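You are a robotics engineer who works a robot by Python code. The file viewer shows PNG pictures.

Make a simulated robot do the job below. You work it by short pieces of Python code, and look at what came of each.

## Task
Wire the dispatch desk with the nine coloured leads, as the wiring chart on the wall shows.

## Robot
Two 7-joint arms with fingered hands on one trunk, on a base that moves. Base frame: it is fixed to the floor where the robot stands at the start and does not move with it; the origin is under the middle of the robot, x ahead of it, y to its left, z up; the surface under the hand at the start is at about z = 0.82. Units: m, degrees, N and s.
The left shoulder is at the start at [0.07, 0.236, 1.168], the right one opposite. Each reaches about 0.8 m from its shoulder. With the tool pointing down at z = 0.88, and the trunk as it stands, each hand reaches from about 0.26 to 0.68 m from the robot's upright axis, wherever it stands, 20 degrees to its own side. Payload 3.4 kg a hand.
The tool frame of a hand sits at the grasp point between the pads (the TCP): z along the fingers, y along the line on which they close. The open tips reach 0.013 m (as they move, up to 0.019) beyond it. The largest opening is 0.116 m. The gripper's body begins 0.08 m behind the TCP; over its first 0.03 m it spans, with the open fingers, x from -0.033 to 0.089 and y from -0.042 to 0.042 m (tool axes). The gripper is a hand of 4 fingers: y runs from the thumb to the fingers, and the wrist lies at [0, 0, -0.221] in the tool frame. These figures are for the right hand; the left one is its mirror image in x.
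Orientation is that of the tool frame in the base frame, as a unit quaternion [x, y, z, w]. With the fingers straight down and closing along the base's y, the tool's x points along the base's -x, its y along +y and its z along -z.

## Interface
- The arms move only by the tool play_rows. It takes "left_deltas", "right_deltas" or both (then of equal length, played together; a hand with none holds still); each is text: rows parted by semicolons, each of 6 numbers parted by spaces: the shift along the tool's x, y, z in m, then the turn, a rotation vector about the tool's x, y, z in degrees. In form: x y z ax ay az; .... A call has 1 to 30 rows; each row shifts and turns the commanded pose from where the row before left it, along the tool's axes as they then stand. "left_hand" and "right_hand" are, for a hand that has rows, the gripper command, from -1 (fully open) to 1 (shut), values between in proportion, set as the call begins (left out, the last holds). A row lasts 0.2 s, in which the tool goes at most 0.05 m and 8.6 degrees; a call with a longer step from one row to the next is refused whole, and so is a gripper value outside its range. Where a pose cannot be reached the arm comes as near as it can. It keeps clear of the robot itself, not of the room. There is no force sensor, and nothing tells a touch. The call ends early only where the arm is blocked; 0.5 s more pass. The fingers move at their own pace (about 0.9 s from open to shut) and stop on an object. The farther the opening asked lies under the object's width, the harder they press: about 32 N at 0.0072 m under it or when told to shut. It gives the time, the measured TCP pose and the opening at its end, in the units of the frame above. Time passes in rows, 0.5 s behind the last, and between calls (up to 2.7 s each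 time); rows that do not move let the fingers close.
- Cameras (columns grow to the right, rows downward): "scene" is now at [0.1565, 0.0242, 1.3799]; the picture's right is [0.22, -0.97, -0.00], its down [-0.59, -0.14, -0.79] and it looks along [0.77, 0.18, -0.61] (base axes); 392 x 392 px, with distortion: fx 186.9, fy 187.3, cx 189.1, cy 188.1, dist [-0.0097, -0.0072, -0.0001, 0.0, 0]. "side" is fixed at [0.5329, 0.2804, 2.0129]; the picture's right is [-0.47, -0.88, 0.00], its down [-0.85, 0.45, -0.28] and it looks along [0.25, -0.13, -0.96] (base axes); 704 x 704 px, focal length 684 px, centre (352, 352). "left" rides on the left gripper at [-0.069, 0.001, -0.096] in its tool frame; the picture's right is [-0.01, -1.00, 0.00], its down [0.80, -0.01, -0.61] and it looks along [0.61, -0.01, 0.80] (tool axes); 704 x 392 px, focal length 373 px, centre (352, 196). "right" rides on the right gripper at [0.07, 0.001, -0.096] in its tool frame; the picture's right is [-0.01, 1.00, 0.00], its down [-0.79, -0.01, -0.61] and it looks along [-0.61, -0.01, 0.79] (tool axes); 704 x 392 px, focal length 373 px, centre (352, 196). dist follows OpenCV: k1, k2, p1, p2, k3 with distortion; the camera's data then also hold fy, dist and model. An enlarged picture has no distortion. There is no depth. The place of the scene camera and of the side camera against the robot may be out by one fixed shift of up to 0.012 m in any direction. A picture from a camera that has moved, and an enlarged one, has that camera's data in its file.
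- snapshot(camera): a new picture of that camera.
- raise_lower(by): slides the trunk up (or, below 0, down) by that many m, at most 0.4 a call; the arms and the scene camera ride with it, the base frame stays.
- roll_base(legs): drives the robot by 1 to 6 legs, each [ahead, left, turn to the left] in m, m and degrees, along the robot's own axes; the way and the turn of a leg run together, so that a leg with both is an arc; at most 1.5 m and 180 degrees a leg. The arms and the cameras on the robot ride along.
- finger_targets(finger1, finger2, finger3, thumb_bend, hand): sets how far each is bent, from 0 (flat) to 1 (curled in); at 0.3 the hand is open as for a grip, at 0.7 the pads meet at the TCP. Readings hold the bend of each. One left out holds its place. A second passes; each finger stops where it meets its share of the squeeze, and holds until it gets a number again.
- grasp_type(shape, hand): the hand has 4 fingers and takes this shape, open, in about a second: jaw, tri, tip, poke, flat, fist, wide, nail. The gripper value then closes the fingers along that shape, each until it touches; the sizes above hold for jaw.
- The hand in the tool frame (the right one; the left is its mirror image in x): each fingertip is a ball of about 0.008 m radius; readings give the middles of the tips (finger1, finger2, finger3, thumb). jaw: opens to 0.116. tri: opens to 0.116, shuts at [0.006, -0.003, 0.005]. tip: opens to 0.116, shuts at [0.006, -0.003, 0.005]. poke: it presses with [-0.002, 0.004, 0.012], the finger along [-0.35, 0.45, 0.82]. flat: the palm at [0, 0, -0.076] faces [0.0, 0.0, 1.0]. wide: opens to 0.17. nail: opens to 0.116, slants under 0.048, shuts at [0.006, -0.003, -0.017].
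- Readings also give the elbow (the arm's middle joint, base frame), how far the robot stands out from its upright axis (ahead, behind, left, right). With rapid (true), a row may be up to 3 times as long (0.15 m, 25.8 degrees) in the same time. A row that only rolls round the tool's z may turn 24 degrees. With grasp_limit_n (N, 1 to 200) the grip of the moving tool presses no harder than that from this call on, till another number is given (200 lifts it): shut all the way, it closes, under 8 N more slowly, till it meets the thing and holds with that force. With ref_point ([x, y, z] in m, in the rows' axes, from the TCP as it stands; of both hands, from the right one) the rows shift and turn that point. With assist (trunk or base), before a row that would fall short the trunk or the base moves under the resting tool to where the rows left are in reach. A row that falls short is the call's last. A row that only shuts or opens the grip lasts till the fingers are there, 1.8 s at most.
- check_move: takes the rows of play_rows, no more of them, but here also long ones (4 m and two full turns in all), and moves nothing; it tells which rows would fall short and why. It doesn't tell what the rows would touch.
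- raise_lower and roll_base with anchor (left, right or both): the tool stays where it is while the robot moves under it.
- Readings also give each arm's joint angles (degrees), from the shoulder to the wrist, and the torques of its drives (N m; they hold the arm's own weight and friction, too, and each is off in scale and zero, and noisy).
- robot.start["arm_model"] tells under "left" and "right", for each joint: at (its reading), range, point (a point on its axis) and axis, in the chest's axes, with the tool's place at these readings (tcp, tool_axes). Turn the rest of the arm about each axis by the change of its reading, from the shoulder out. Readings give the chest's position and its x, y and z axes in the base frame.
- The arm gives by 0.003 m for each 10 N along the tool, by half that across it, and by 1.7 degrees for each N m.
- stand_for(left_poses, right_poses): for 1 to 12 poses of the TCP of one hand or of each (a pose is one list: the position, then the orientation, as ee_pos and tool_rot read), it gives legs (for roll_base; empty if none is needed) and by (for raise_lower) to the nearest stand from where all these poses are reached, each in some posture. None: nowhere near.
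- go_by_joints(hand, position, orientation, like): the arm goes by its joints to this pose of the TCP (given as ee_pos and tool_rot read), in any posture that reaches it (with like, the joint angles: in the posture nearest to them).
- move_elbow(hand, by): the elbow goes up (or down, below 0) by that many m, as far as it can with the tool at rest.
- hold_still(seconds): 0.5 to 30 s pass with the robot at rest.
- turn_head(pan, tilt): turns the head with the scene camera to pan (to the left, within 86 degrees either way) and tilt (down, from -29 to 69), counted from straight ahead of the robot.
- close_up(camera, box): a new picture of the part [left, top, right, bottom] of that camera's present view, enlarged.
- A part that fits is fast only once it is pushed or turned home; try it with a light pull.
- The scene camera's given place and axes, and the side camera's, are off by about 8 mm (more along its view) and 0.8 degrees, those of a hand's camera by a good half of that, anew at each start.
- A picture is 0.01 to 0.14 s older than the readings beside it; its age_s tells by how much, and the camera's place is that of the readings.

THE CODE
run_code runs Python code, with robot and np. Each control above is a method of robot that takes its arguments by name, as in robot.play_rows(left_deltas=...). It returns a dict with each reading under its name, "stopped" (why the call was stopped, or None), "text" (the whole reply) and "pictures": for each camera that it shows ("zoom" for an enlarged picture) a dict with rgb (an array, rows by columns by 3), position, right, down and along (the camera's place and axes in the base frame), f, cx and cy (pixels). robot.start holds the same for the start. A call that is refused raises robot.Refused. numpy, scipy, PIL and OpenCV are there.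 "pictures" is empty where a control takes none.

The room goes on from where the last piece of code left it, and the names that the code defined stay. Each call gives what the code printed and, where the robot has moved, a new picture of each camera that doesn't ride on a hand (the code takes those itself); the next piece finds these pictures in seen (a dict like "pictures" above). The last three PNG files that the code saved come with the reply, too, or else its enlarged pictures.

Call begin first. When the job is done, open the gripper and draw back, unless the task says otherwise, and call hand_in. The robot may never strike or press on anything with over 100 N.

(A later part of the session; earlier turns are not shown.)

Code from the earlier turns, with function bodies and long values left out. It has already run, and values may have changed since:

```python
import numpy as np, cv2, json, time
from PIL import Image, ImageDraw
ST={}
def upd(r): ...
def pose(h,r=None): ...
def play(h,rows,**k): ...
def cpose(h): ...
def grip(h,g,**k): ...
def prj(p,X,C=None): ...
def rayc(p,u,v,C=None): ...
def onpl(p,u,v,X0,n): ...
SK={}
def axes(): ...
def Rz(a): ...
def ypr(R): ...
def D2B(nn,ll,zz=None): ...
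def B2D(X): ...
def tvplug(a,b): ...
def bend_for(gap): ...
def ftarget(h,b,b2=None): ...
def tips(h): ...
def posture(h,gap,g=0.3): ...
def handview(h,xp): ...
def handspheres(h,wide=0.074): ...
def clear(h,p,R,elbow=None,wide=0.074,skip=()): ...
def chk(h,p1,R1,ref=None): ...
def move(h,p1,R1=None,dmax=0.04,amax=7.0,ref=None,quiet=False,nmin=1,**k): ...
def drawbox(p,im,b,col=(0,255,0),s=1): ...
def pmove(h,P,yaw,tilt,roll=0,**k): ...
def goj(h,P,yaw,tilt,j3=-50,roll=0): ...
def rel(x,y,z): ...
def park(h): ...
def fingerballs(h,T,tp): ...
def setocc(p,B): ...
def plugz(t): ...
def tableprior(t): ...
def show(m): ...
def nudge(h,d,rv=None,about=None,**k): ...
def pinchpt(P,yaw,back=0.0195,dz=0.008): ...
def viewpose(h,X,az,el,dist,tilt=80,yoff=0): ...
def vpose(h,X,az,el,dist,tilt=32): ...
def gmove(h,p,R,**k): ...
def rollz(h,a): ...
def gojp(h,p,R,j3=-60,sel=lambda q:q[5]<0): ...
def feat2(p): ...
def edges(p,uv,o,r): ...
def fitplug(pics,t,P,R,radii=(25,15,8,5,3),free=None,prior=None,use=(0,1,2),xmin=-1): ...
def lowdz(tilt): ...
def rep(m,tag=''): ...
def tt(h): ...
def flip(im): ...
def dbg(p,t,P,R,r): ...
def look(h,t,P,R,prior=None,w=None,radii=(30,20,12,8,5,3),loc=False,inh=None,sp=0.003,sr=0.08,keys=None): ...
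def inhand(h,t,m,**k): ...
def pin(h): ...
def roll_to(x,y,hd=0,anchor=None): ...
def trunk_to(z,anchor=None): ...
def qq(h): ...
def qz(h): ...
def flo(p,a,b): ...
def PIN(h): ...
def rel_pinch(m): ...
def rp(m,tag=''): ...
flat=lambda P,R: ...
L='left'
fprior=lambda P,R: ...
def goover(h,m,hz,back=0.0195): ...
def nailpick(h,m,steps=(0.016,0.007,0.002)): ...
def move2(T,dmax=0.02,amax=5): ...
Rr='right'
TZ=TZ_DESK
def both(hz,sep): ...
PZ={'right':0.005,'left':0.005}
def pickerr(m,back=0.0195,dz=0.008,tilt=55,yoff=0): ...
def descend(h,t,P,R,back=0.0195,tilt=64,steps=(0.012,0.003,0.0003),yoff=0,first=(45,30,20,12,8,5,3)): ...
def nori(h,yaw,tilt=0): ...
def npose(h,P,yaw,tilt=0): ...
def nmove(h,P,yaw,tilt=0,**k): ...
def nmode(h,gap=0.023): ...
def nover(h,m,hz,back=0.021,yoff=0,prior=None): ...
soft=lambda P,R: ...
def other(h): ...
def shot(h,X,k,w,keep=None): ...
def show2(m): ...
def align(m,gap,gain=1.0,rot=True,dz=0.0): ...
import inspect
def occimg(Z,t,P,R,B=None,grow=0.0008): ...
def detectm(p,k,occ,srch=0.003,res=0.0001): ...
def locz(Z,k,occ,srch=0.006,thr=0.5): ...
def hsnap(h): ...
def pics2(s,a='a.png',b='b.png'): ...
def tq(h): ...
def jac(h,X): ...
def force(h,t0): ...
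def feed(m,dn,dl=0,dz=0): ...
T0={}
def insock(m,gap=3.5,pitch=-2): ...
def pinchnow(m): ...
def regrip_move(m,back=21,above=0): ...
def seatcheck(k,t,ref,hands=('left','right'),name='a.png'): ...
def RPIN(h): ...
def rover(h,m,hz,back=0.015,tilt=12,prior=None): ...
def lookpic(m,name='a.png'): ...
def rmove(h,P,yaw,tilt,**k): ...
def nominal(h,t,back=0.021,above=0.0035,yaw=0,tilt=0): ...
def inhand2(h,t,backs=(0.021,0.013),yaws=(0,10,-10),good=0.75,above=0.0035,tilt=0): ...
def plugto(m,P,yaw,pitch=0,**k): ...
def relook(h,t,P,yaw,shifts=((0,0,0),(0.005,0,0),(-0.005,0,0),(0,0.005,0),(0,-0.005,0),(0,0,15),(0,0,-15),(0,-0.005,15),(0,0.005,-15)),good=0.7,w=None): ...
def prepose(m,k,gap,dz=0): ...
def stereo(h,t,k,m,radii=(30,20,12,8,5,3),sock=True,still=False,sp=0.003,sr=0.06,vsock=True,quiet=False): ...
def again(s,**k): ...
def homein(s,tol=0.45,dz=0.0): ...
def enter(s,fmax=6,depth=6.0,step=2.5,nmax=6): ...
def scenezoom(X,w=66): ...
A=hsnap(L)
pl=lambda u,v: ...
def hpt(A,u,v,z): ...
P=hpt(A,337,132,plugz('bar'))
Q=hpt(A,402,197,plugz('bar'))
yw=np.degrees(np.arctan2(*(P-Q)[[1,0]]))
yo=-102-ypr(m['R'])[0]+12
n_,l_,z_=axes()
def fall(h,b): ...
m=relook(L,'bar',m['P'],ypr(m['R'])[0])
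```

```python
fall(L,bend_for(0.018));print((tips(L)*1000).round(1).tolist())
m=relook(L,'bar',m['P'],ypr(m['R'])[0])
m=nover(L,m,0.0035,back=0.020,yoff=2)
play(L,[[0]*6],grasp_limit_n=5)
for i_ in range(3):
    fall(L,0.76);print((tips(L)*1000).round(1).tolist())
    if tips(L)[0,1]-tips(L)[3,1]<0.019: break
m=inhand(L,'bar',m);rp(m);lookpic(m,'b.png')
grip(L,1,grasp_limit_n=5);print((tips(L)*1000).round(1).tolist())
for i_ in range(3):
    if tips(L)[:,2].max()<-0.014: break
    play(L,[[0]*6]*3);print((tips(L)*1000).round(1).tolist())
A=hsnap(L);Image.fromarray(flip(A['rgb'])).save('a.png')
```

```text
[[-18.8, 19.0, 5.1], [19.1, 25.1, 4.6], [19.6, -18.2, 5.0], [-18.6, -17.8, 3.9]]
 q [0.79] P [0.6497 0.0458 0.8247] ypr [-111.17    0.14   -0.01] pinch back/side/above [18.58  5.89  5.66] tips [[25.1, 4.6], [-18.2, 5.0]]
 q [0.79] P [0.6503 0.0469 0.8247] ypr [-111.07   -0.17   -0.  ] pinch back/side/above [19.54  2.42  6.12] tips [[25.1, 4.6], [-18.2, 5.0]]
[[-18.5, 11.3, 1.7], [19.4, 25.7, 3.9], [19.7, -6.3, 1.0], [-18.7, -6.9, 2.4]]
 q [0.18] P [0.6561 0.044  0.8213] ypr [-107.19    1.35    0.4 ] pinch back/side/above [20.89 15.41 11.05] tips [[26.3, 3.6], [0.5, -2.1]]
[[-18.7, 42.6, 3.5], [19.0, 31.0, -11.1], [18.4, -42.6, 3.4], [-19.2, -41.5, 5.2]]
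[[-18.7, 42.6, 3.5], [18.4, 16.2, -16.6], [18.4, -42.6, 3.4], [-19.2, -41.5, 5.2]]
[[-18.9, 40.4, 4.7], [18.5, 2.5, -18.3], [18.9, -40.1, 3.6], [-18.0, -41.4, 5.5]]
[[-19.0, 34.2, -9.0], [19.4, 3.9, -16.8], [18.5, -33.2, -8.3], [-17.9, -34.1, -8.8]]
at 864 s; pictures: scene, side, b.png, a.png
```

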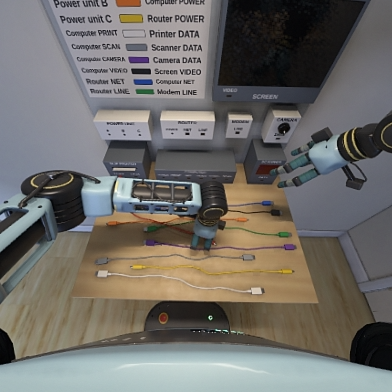

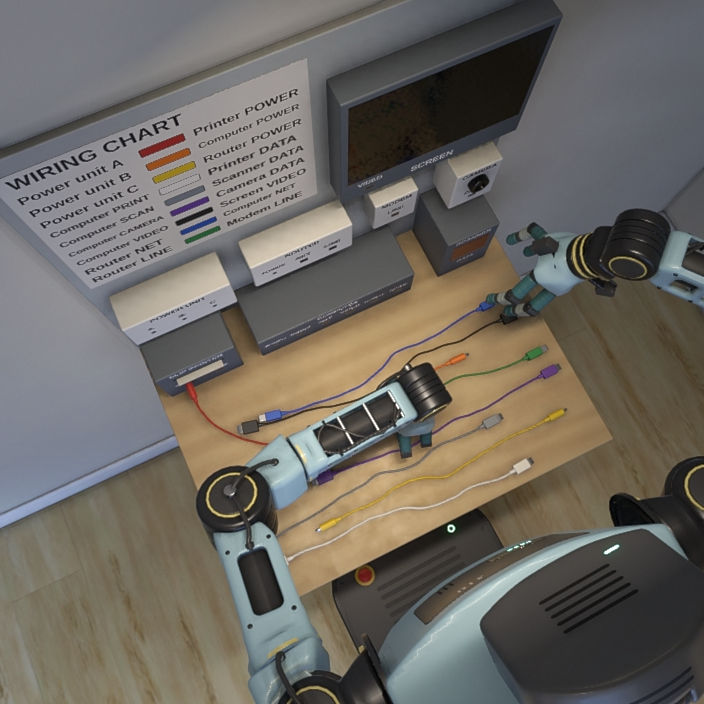

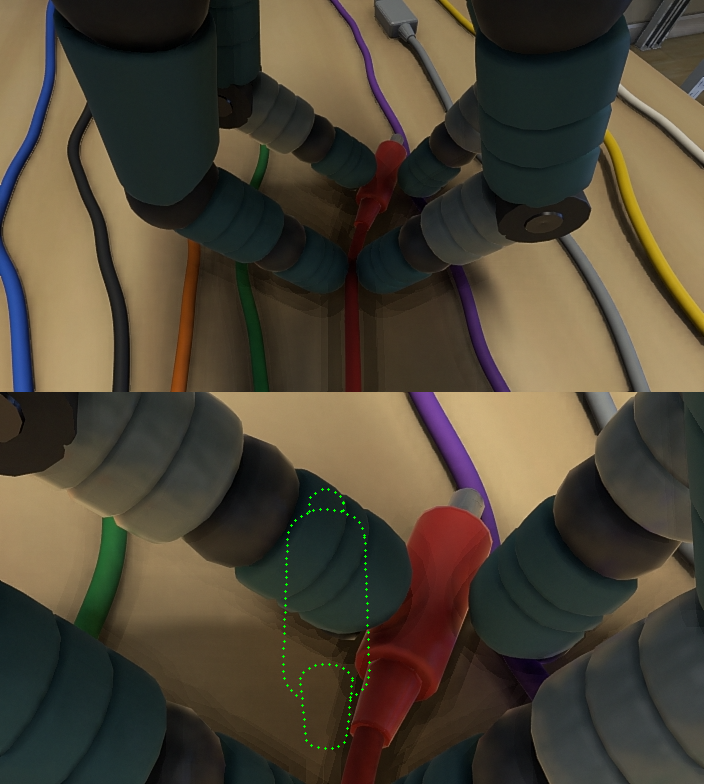

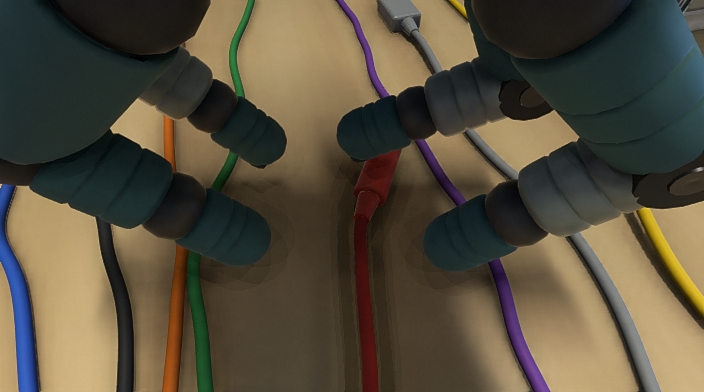

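```python
nudge(L,0.035*z_,dmax=0.015,grasp_limit_n=200)
nmode(L,0.019)
A=hsnap(L);Image.fromarray(flip(A['rgb'])).save('b.png')
P=m['P']+Rz(-111)@[0,-0.010,0]
m=relook(L,'bar',P,-125,w=200)
for hz in (0.014,0.007):
    m=nover(L,m,hz,back=0.020,yoff=4)
lookpic(m)
```

```text
tips [[-18.7, 16.8, -18.3], [18.7, 16.3, -17.8], [19.0, -17.0, -17.8], [-18.7, -16.3, -17.6]]
 q [0.79] P [0.6404 0.0513 0.825 ] ypr [-125.41    0.14   -0.01] pinch back/side/above [21.37 -9.73 59.45] tips [[16.3, -17.8], [-17.0, -17.8]]
 q [0.77] P [0.6404 0.0523 0.825 ] ypr [-125.37   -0.09   -0.01] pinch back/side/above [20.34  0.58 15.22] tips [[17.8, -17.1], [-16.6, -17.8]]
 q [0.77] P [0.6407 0.0512 0.8246] ypr [-125.39   -0.09   -0.01] pinch back/side/above [20.26  0.93  5.66] tips [[17.8, -17.1], [-16.6, -17.8]]
at 872 s; pictures: scene, side, b.png, a.png
```

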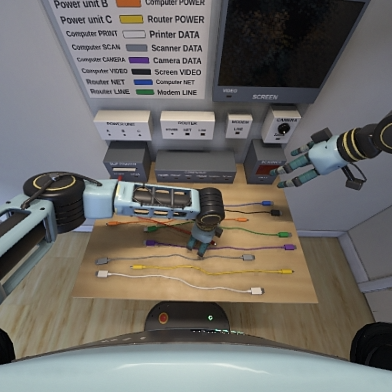

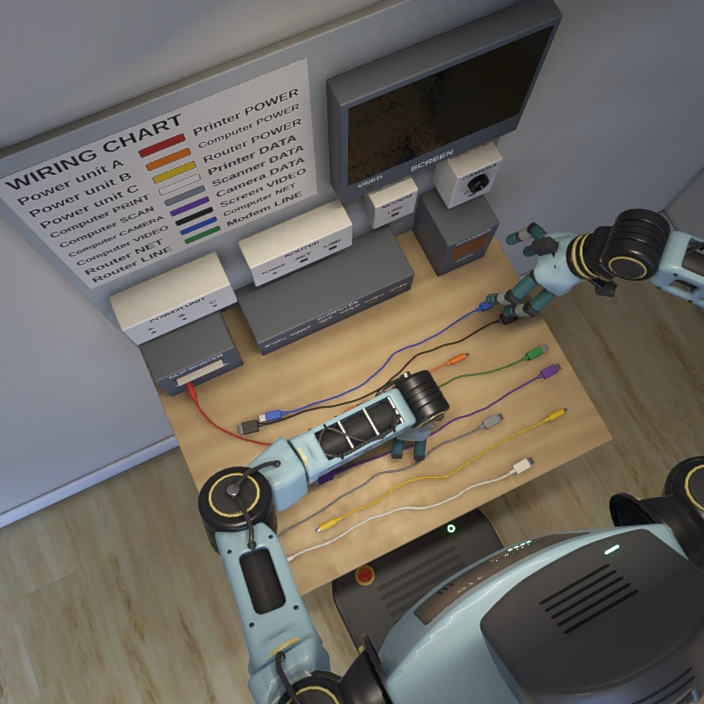

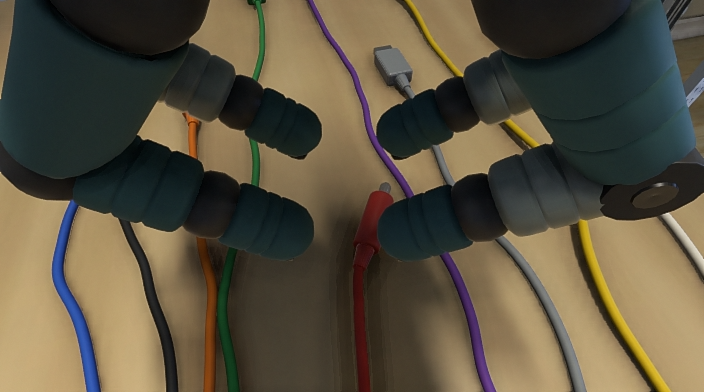

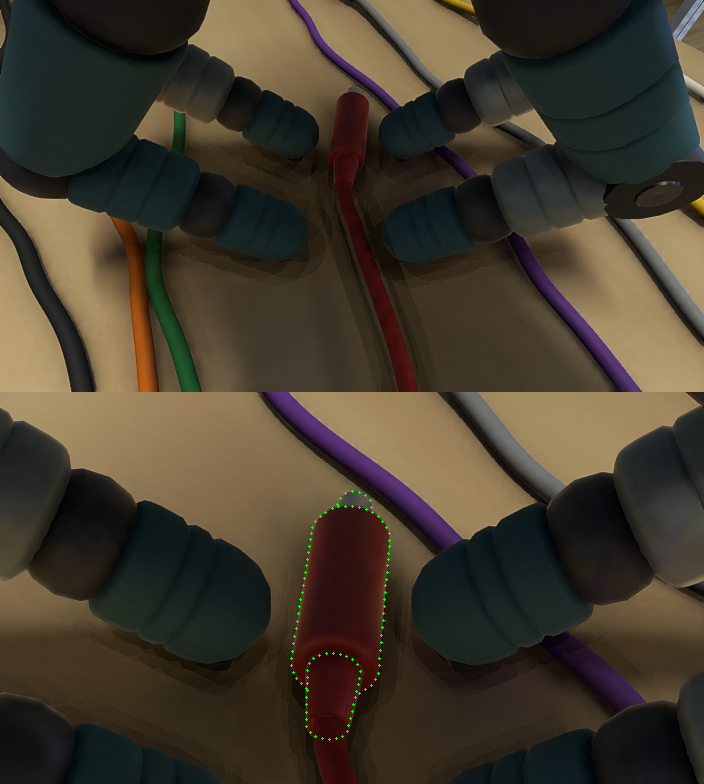

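```python
m=nover(L,m,0.0012,back=0.020,yoff=2)
grip(L,1,grasp_limit_n=5);print((tips(L)*1000).round(1).tolist())
nudge(L,[0,0,0.016],dmax=0.006);print((tips(L)*1000).round(1).tolist())
m=inhand2(L,'bar');lookpic(m)
play(L,[[0]*6]*25);print((tips(L)*1000).round(1).tolist())
m=inhand(L,'bar',m);rp(m)
```

```text
q [0.81] P [0.6403 0.0525 0.8246] ypr [-125.28   -0.01    0.01] pinch back/side/above [19.8  -0.83  3.97] tips [[17.2, -17.8], [-17.9, -17.9]]
[[-19.2, 8.7, -17.1], [19.3, 12.0, -18.2], [18.7, -11.7, -17.9], [-18.8, -7.9, -17.2]]
[[-19.2, 8.7, -17.1], [19.5, 11.1, -18.2], [19.6, -11.0, -17.9], [-18.8, -7.9, -17.2]]
in hand q [0.84] pinch [19.76  0.19  5.38] yaw/pitch/roll in hand [-2.52  0.1  -0.01]
[[-19.2, 8.7, -17.1], [19.5, 11.1, -18.2], [19.6, -11.0, -17.9], [-18.8, -7.9, -17.2]]
 q [0.82] P [0.6406 0.0517 0.8369] ypr [-125.88    0.32   -0.03] pinch back/side/above [20.03  0.19  5.67] tips [[11.1, -18.2], [-11.0, -17.9]]
at 881 s; pictures: scene, side, a.png
```

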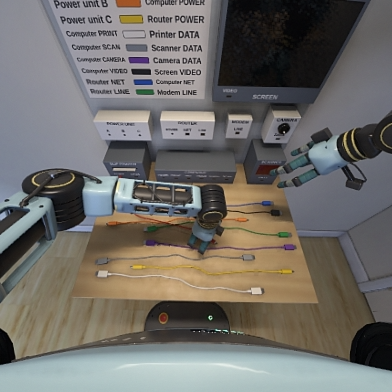

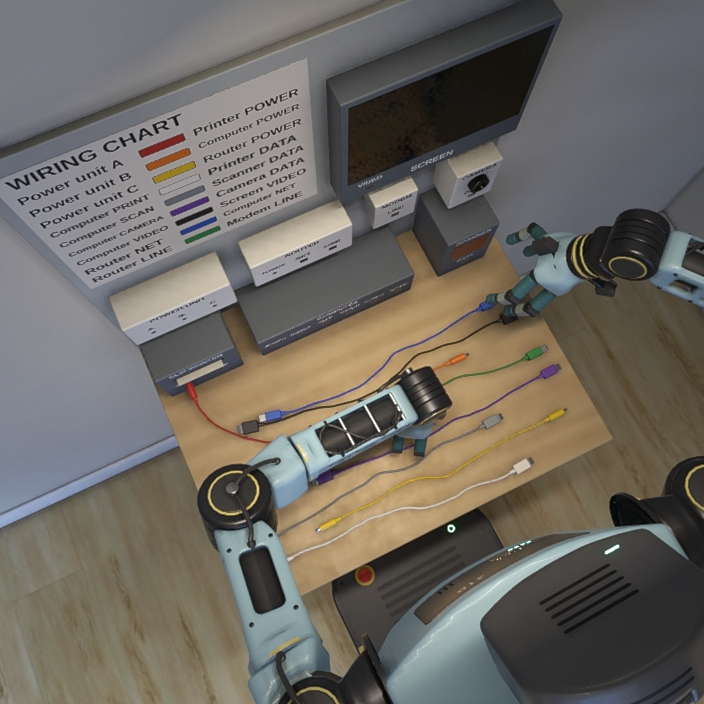

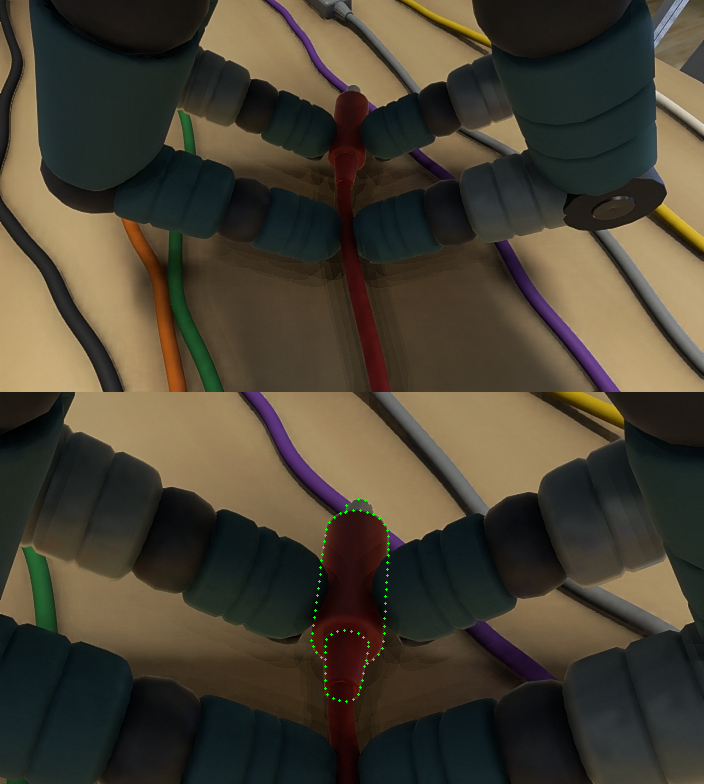

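```python
def creep(h,m,secs,n):
    for i in range(n):
        upd(robot.hold_still(seconds=secs));m=inhand(h,m['t'],m)
        A=m['A'];uv=prj(A,m['P']-0.028*m['R'][:,0])
        print(ST['clock'],m['q'],'rear uv',uv.round(1),rel_pinch(m),(tips(h)[1:3,1]*1000).round(1))
        if m['q'][0]<0.4: break
    return m
m=creep(L,m,5,4)
lookpic(m)
```

```text
886.3 [0.82] rear uv [356.5 230. ] [19.96  0.18  5.68] [ 11.1 -11. ]
891.6 [0.81] rear uv [356.5 229.9] [20.05  0.17  5.82] [ 11.1 -11. ]
896.9 [0.81] rear uv [356.5 229.6] [20.05  0.17  5.97] [ 11.1 -11. ]
902.2 [0.83] rear uv [356.5 229.5] [20.14  0.18  6.14] [ 11.1 -11. ]
at 902 s; pictures: scene, side, a.png
```

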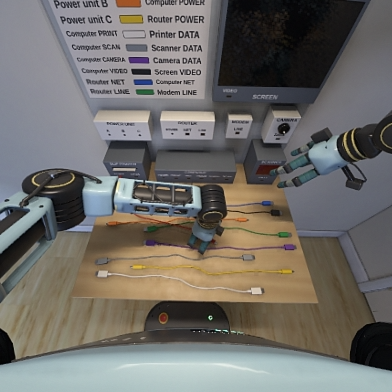

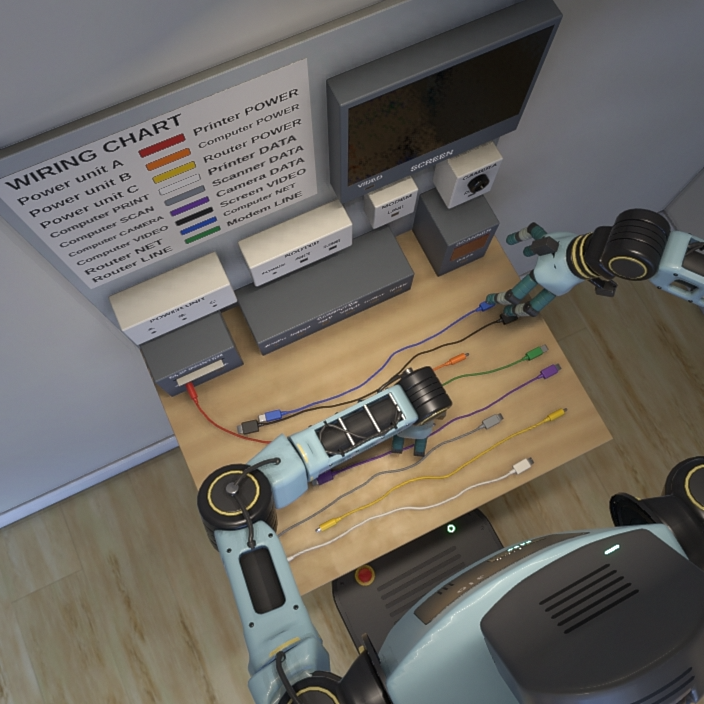

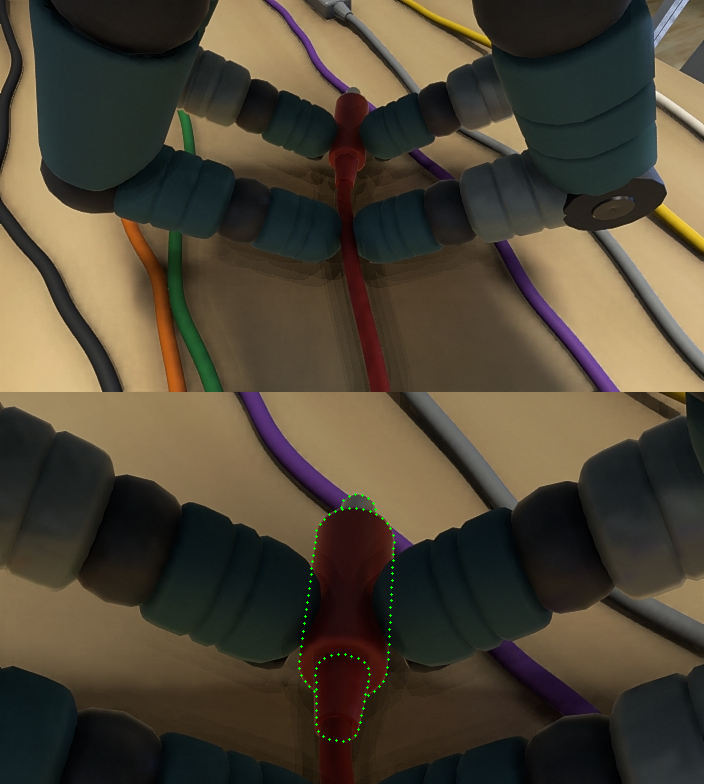

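```python
play(L,[[0]*6],grasp_limit_n=2);print((tips(L)*1000).round(1).tolist())
m=creep(L,m,1,1)
m=creep(L,m,8,4)
lookpic(m)
```

```text
[[-19.2, 8.7, -17.1], [18.9, 11.9, -17.0], [19.6, -11.0, -17.9], [-18.8, -7.9, -17.2]]
904.3 [0.85] rear uv [356.7 227.8] [20.13  0.38  5.61] [ 11.9 -11.5]
912.6 [0.88] rear uv [356.7 227.7] [20.15  0.39  5.64] [ 11.9 -11.5]
920.9 [0.87] rear uv [356.7 227.7] [20.25  0.39  5.76] [ 11.9 -11.5]
929.2 [0.85] rear uv [356.7 227.7] [20.33  0.4   5.85] [ 11.9 -11.5]
937.5 [0.86] rear uv [356.7 227.7] [20.3   0.4   5.83] [ 11.9 -11.5]
at 938 s; pictures: scene, side, a.png
```

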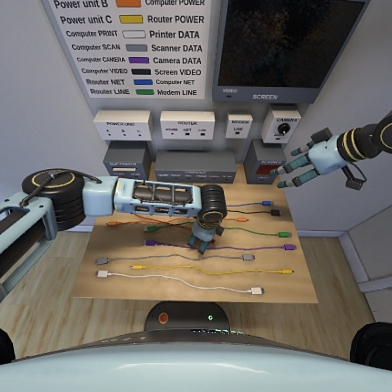

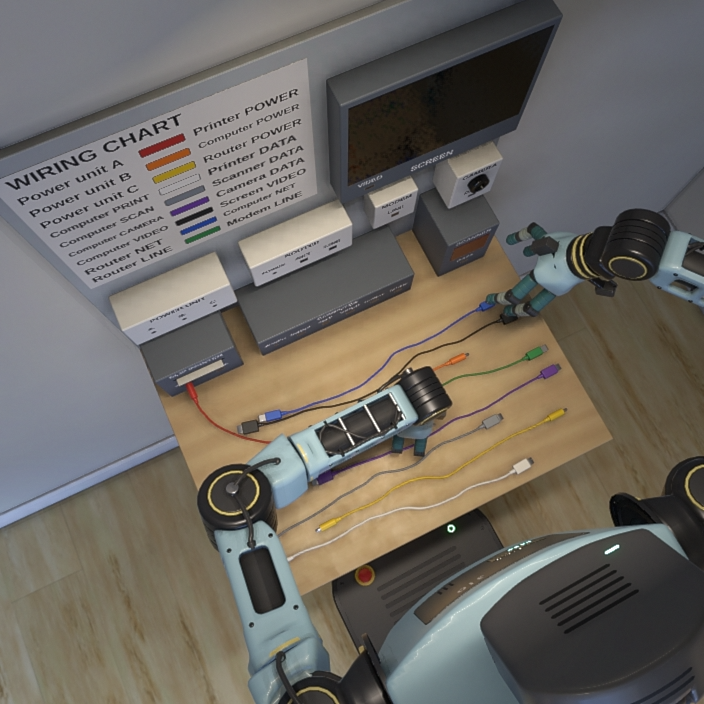

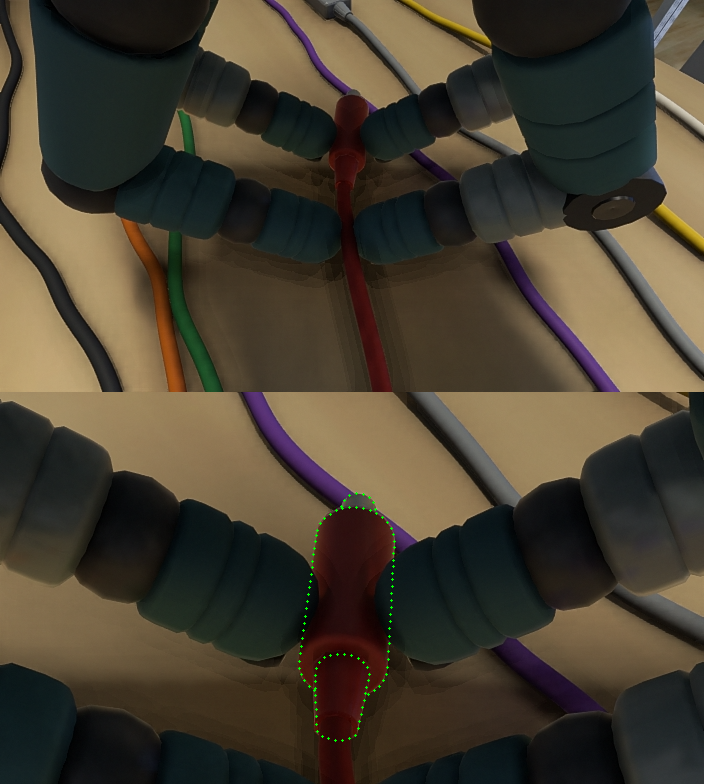

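```python
def repick(m,first,hz=0.0008,back=0.020,yoff=0,drop=0.0135):
    h=m['h'];nudge(h,[0,0,-drop],dmax=0.006)
    grip(h,1-2*0.018/0.116,grasp_limit_n=200)
    m=relook(h,m['t'],m['P'],ypr(m['R'])[0])
    m=nover(h,m,hz,back=back,yoff=yoff)
    grip(h,1,grasp_limit_n=first);play(h,[[0]*6]*2);print((tips(h)*1000).round(1).tolist())
    if first!=2: play(h,[[0]*6]*2,grasp_limit_n=2);print((tips(h)*1000).round(1).tolist())
    nudge(h,[0,0,0.016],dmax=0.006);print((tips(h)*1000).round(1).tolist())
    m=inhand2(h,m['t']);print('rear uv',prj(m['A'],m['P']-0.028*m['R'][:,0]).round(1));return m
m=repick(m,2);lookpic(m,'b.png')
m=repick(m,20);lookpic(m)
```

```text
q [0.84] P [0.6397 0.0525 0.8246] ypr [-126.16    0.16   -0.  ] pinch back/side/above [18.78  0.28  3.42] tips [[17.7, -17.5], [-16.3, -16.5]]
 q [0.76] P [0.6394 0.0525 0.8253] ypr [-126.18    0.08   -0.  ] pinch back/side/above [19.75 -0.21  4.39] tips [[17.0, -18.6], [-17.4, -17.9]]
[[-19.0, 8.5, -17.1], [19.2, 11.6, -17.5], [19.7, -12.3, -17.5], [-19.1, -8.4, -17.3]]
[[-18.9, 9.4, -17.5], [19.2, 11.6, -17.5], [18.6, -13.0, -17.5], [-19.3, -9.3, -17.3]]
in hand q [0.84] pinch [20.9  -0.3   4.51] yaw/pitch/roll in hand [-3.11 -0.57  0.01]
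rear uv [357.4 233.4]
 q [0.89] P [0.6402 0.053  0.8243] ypr [-128.29    0.12    0.  ] pinch back/side/above [19.61 -1.11  4.12] tips [[17.7, -18.3], [-18.3, -18.0]]
 q [0.81] P [0.6395 0.0527 0.8241] ypr [-128.02   -0.21    0.  ] pinch back/side/above [20.77  0.65  4.47] tips [[16.6, -18.1], [-16.7, -17.2]]
[[-19.8, 8.4, -19.4], [19.3, 10.2, -19.0], [19.4, -9.8, -18.5], [-18.1, -7.0, -19.0]]
[[-18.8, 9.0, -17.7], [19.1, 10.6, -18.5], [18.7, -11.8, -18.7], [-17.9, -8.3, -17.1]]
[[-18.8, 9.0, -17.7], [19.2, 12.3, -16.6], [18.9, -11.8, -16.5], [-17.9, -8.3, -17.1]]
in hand q [0.79] pinch [20.58  0.72  4.2 ] yaw/pitch/roll in hand [-1.58  2.47 -0.04]
rear uv [357.1 231.7]
at 952 s; pictures: scene, side, b.png, a.png
```

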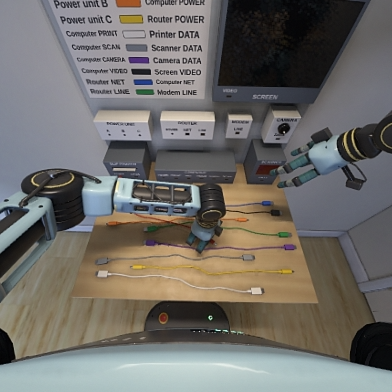

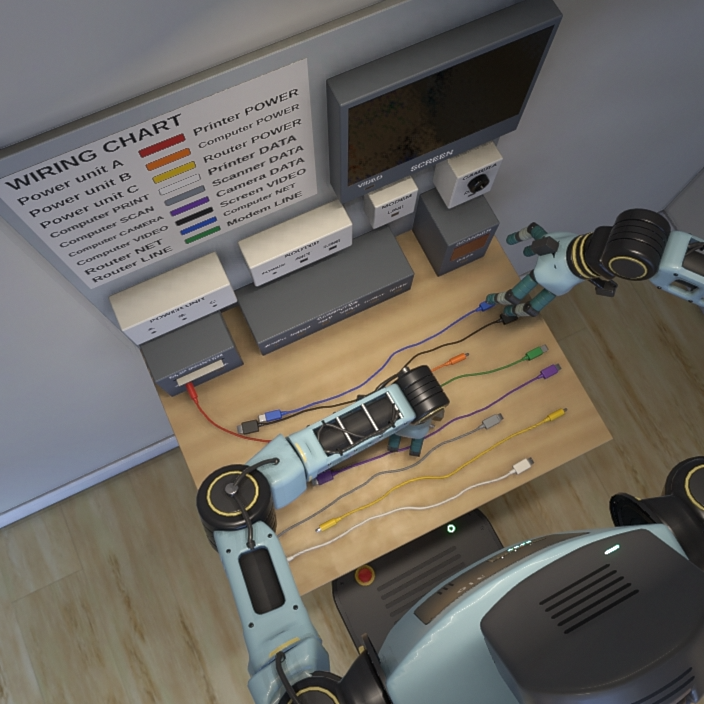

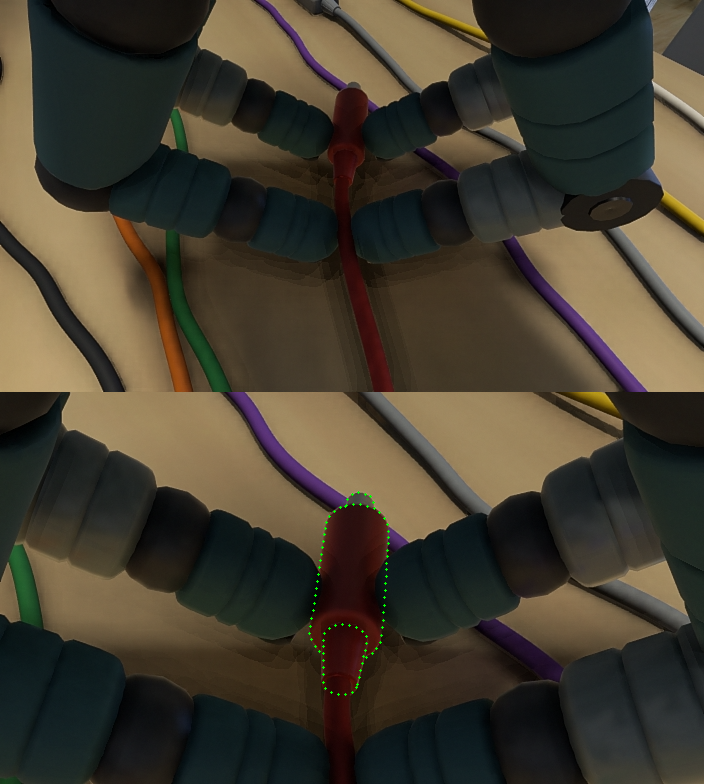

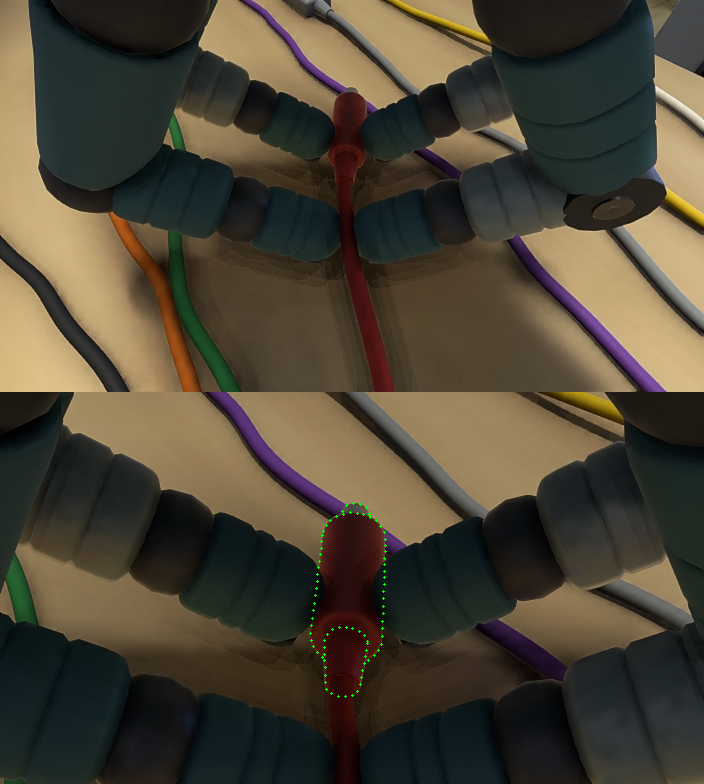

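```python
nudge(L,[0,0.015,0.07],dmax=0.015)
plugto(m,D2B(0.68,0.22,1.0),-70,dmax=0.02,amax=6)
plugto(m,D2B(0.76,0.38,1.02),-20,dmax=0.02,amax=6)
m=inhand(L,'bar',m);rp(m);assert m['q'][0]>0.55
X=SK['pA']-0.015*n_
move2({L:prepose(m,'pA',14),Rr:vpose(Rr,X,66,5,0.28,tilt=30)},dmax=0.03,amax=6)
s=stereo(L,'bar','pA',m,radii=(40,30,20,12,8,5,3))
s=homein(s)
pics2(s,b=None);print(ST['clock'])
```

```text
left err mm [-1.7  3.8 -1.8] deg [-0.4  0.3  0.1] q [76, 39, -82, 123, 79, -93, -74] elbow [0.61 0.53 1.19]
left err mm [ 0.2  2.7 -1.2] deg [ 0.   0.1 -0. ] q [76, 60, -76, 118, 83, -93, -50] elbow [0.54 0.6  1.21]
 q [0.87] P [0.7778 0.3417 1.0178] ypr [-18.44   0.75   0.06] pinch back/side/above [22.31  0.68  5.8 ] tips [[12.3, -16.6], [-11.8, -16.5]]
left [-1.2  3.3 -1.6] [-0.1  0.3  0.2] [81, 42, -79, 78, 80, -91, -57]
right [-1.8 -1.2 -2. ] [ 0.1 -0.1  0. ] [73, 11, -77, 75, 75, -65, -96]
q [0.89, 0.77] sock 0.93 0.95 True tip [-14.4  -3.5   1.5] ypr [0.8 1.2 0.1] pinch [20.1  0.6  3.9]
q [0.84, 0.75] sock 0.97 0.96 True tip [-8.8  0.3 -0.6] ypr [0.4 0.3 0.2] pinch [20.5  0.6  4.2]
q [0.84, 0.62] sock 0.95 0.91 True tip [-3.   0.3  0.1] ypr [0.5 0.3 0.2] pinch [20.1  0.6  4. ]
964.7
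at 965 s; pictures: scene, side, a.png
```

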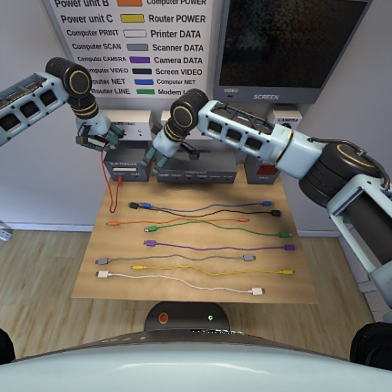

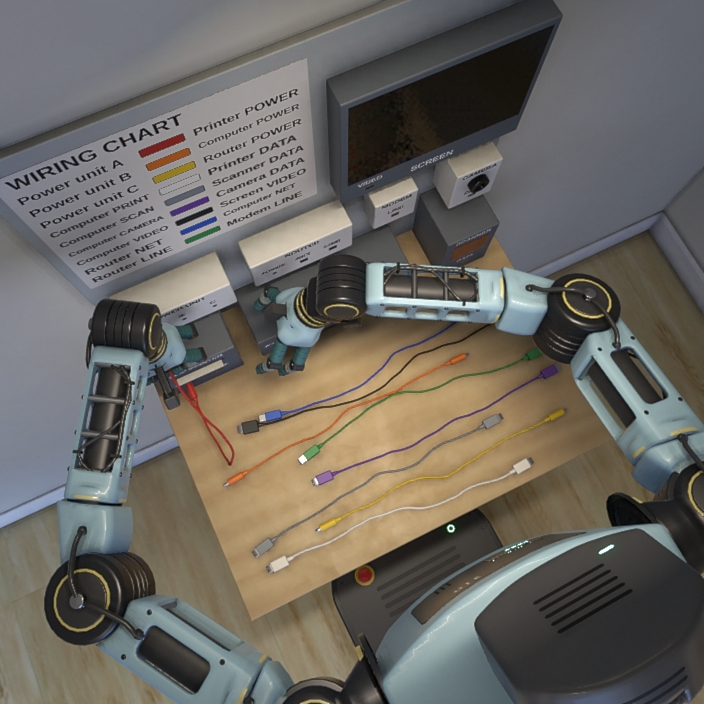

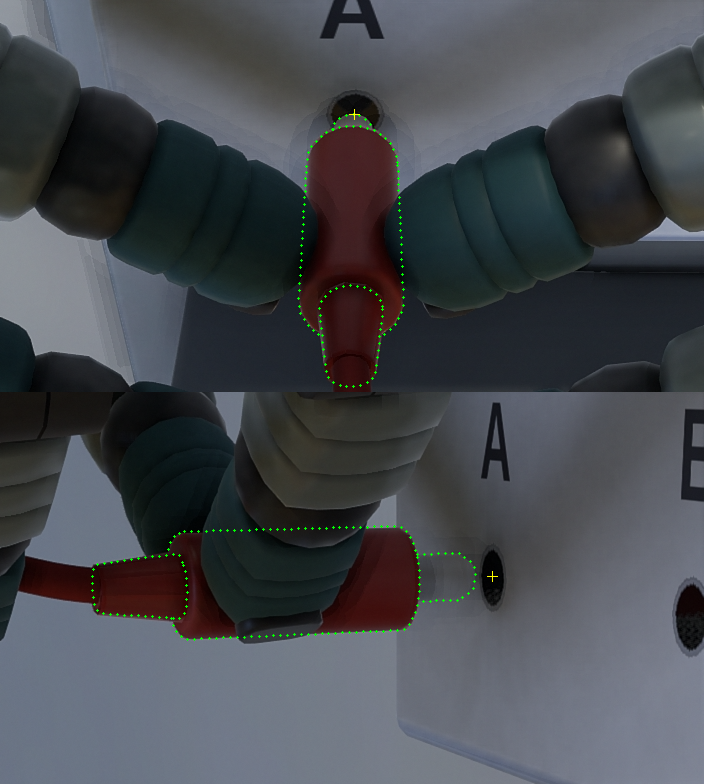

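```python
s=enter(s,fmax=2.5,depth=1.0)
play(L,[[0]*6],grasp_limit_n=5)
for i_ in range(3):
    feed(s,2.2,0,-0.4);s=again(s,sock=False,vsock=False)
    if force(L,T0[L])[0]>5.3 or s['tip'][0]>5 or rel_pinch(s)[2]>6.5: break
pics2(s,b=None);print(ST['clock'])
```

```text
fed 2.5 moved [ 2.6 -0.9 -2. ] F [ 0.1  0.3 -0.2]
q [0.36, 0.67] sock 0.78 False True tip [-0.4 -0.6 -0. ] ypr [-0.7  0.   0.2] pinch [19.6  0.4  3.1]
  fed 2.5 moved [2.7 0.6 1.9] F [ 2.5  0.  -0.1]
q [0.69, 0.61] sock False False True tip [ 0.6 -1.4 -0. ] ypr [-0.  -1.3  0.2] pinch [19.4  0.4  5.5]
  fed 2.5 moved [1.  0.7 0.1] F [1.5 0.  0. ]
q [0.39, 0.41] sock False False True tip [ 2.6 -2.6  0.4] ypr [ 0.1 -5.8  0.2] pinch [18.4  0.3  9. ]
  fed 2.2 moved [ 0.6 -2.4  1. ] F [ 2.1 -0.2 -1.7]
q [0.76, 0.64] sock False False True tip [ 0.5 -2.5  0.2] ypr [-0.2 -6.9  0.3] pinch [15.4  0.5 10.2]
968.4
at 968 s; pictures: scene, side, a.png
```

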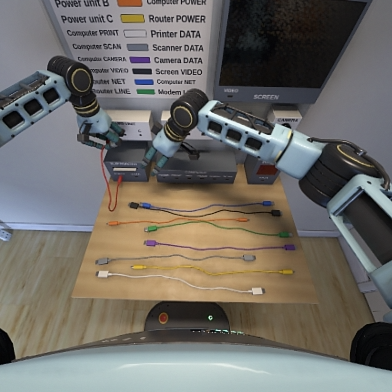

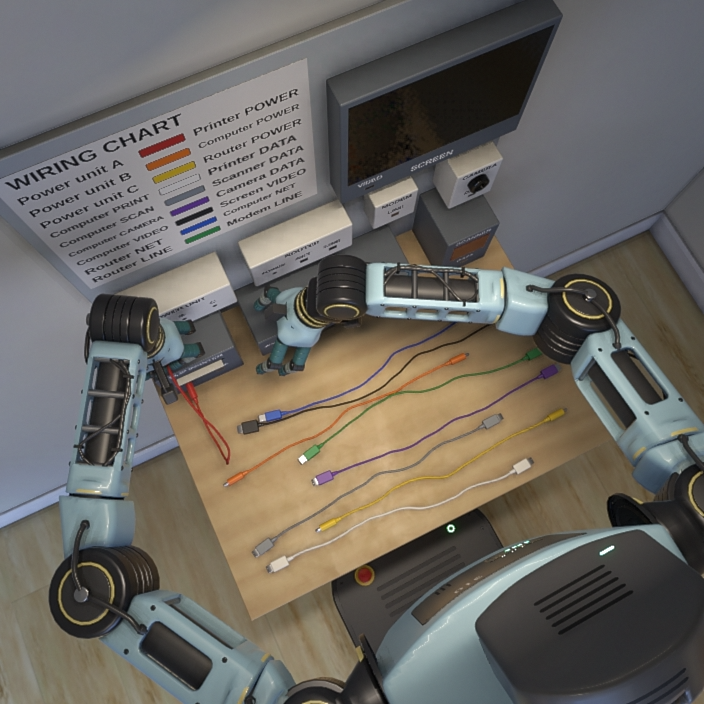

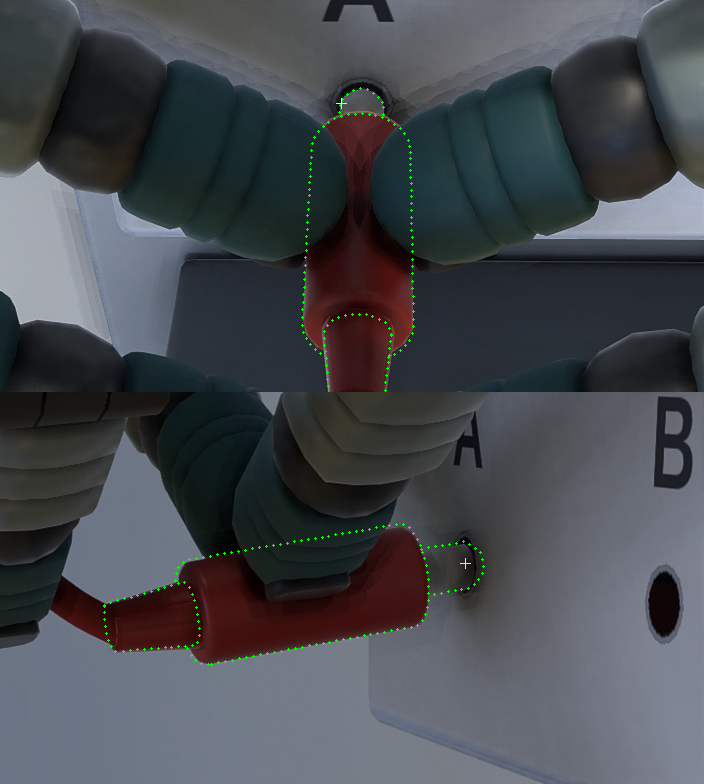

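```python
play(L,[[0]*6],grasp_limit_n=12);print((tips(L)*1000).round(1).tolist())
feed(s,0.5,0,2.2);s=again(s,sock=True,vsock=False)
pics2(s,'b.png',None)
for i_ in range(3):
    if min(s['q'])<0.35: break
    feed(s,2,0,0);s=again(s,sock=False,vsock=False)
    if force(L,T0[L])[0]>6.5 or s['tip'][0]>5: break
pics2(s,b=None);print(ST['clock'])
```

```text
[[-18.8, 9.0, -17.7], [19.1, 9.5, -18.9], [18.7, -9.2, -18.7], [-17.9, -8.3, -17.1]]
  fed 0.5 moved [2.9 0.9 2.8] F [ 1.4 -0.  -1.1]
q [0.4, 0.61] sock 0.6 False True tip [ 0.8 -1.8  0.1] ypr [ 0.8 -5.5  0.1] pinch [15.   0.3  9.9]
  fed 2 moved [ 0.4 -0.5  0.1] F [ 1.6  0.4 -0.5]
q [0.74, 0.6] sock False False True tip [ 0.5 -2.9  0.2] ypr [ 0.2 -8.   0.3] pinch [12.7  0.9 11.2]
  fed 2 moved [ 1.5  1.9 -1. ] F [ 2.8 -0.  -1.3]
q [0.88, 0.62] sock False False True tip [ 0.9 -2.3  0.2] ypr [ 0.7 -9.6  0.1] pinch [10.2  0.8 12.6]
  fed 2 moved [ 3.2 -1.6 -1. ] F [ 2.   0.4 -0.3]
q [0.85, 0.53] sock False False True tip [ 0.2 -4.3  0.4] ypr [ -0.6 -10.6   0.3] pinch [ 7.8  0.8 12.4]
972.1
at 972 s; pictures: scene, side, b.png, a.png
```

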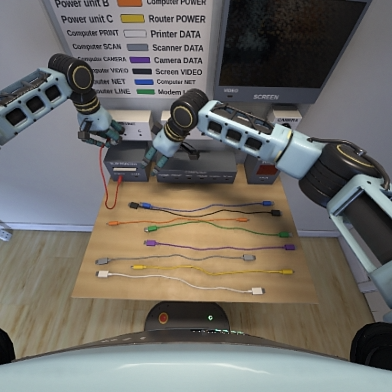

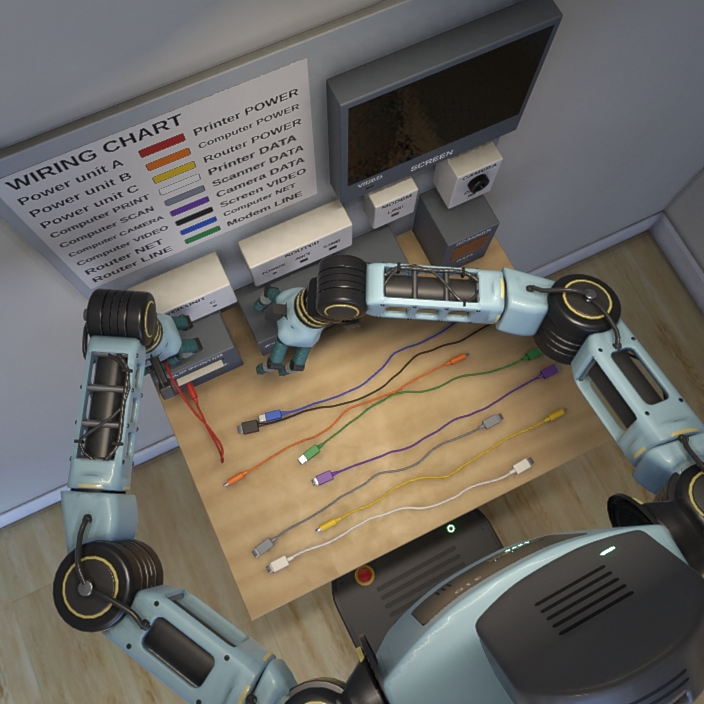

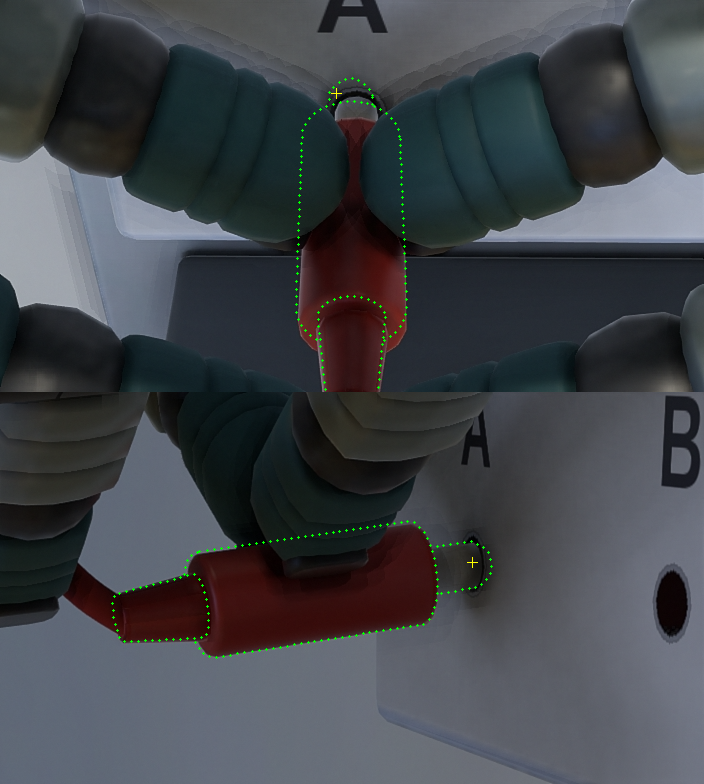

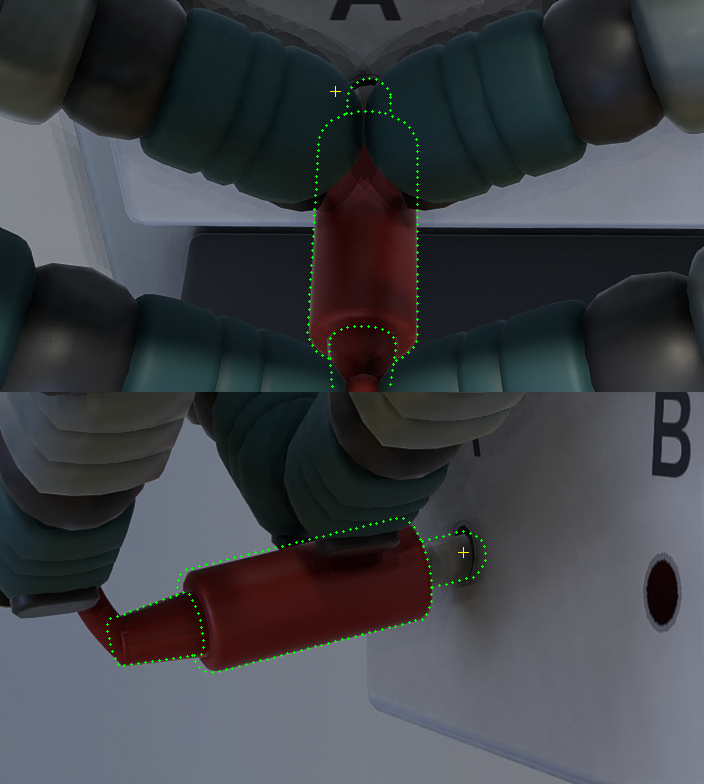

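```python
n_,l_,z_=axes()
def rabout(h): p,R=cpose(h);return p+R@(RPIN(h)*[1,1,0]+[0,0,-0.014])
nudge(L,-0.002*n_,rv=-np.radians(10)*l_,about=rabout(L),dmax=0.003,amax=3,grasp_limit_n=8)
print('tilt',np.degrees(np.arcsin(pose(L)[1][:,2]@n_)))
s=again(insock(s,6.7,-8),sock=True,vsock=False,sr=0.12,radii=(30,20,12,8,5,3))
pics2(s,'b.png',None)
for i_ in range(3):
    ftarget(L,0.5);print((tips(L)*1000).round(1).tolist())
    if tips(L)[1:3,2].min()>0.003: break
s=again(insock(s,6.7,s['ang'][1]),sock=True,vsock=False,sr=0.12,radii=(30,20,12,8,5,3))
pics2(s,b=None);print(ST['clock'])
```

```text
tilt 14.356268924618313
q [0.58, 0.5] sock False False True tip [ 1.3 -1.8 -0.2] ypr [ 0.1 -7.4 -0. ] pinch [13.5 -0.8 20.1]
[[-18.8, 9.0, -17.7], [18.7, 11.6, -13.0], [18.8, -11.8, -12.6], [-17.7, -7.4, -16.8]]
[[-18.8, 9.0, -17.7], [18.3, 19.2, -6.5], [18.8, -17.9, -6.1], [-17.7, -7.4, -16.8]]
[[-18.8, 9.0, -17.7], [19.0, 24.2, -1.7], [19.1, -22.8, -2.3], [-17.7, -7.4, -16.8]]
q [0.69, 0.56] sock False False True tip [-0.8 -2.2 -0.4] ypr [-0.7 -7.4  0.1] pinch [9.2 0.6 1.3]
977.8
at 978 s; pictures: scene, side, b.png, a.png
```

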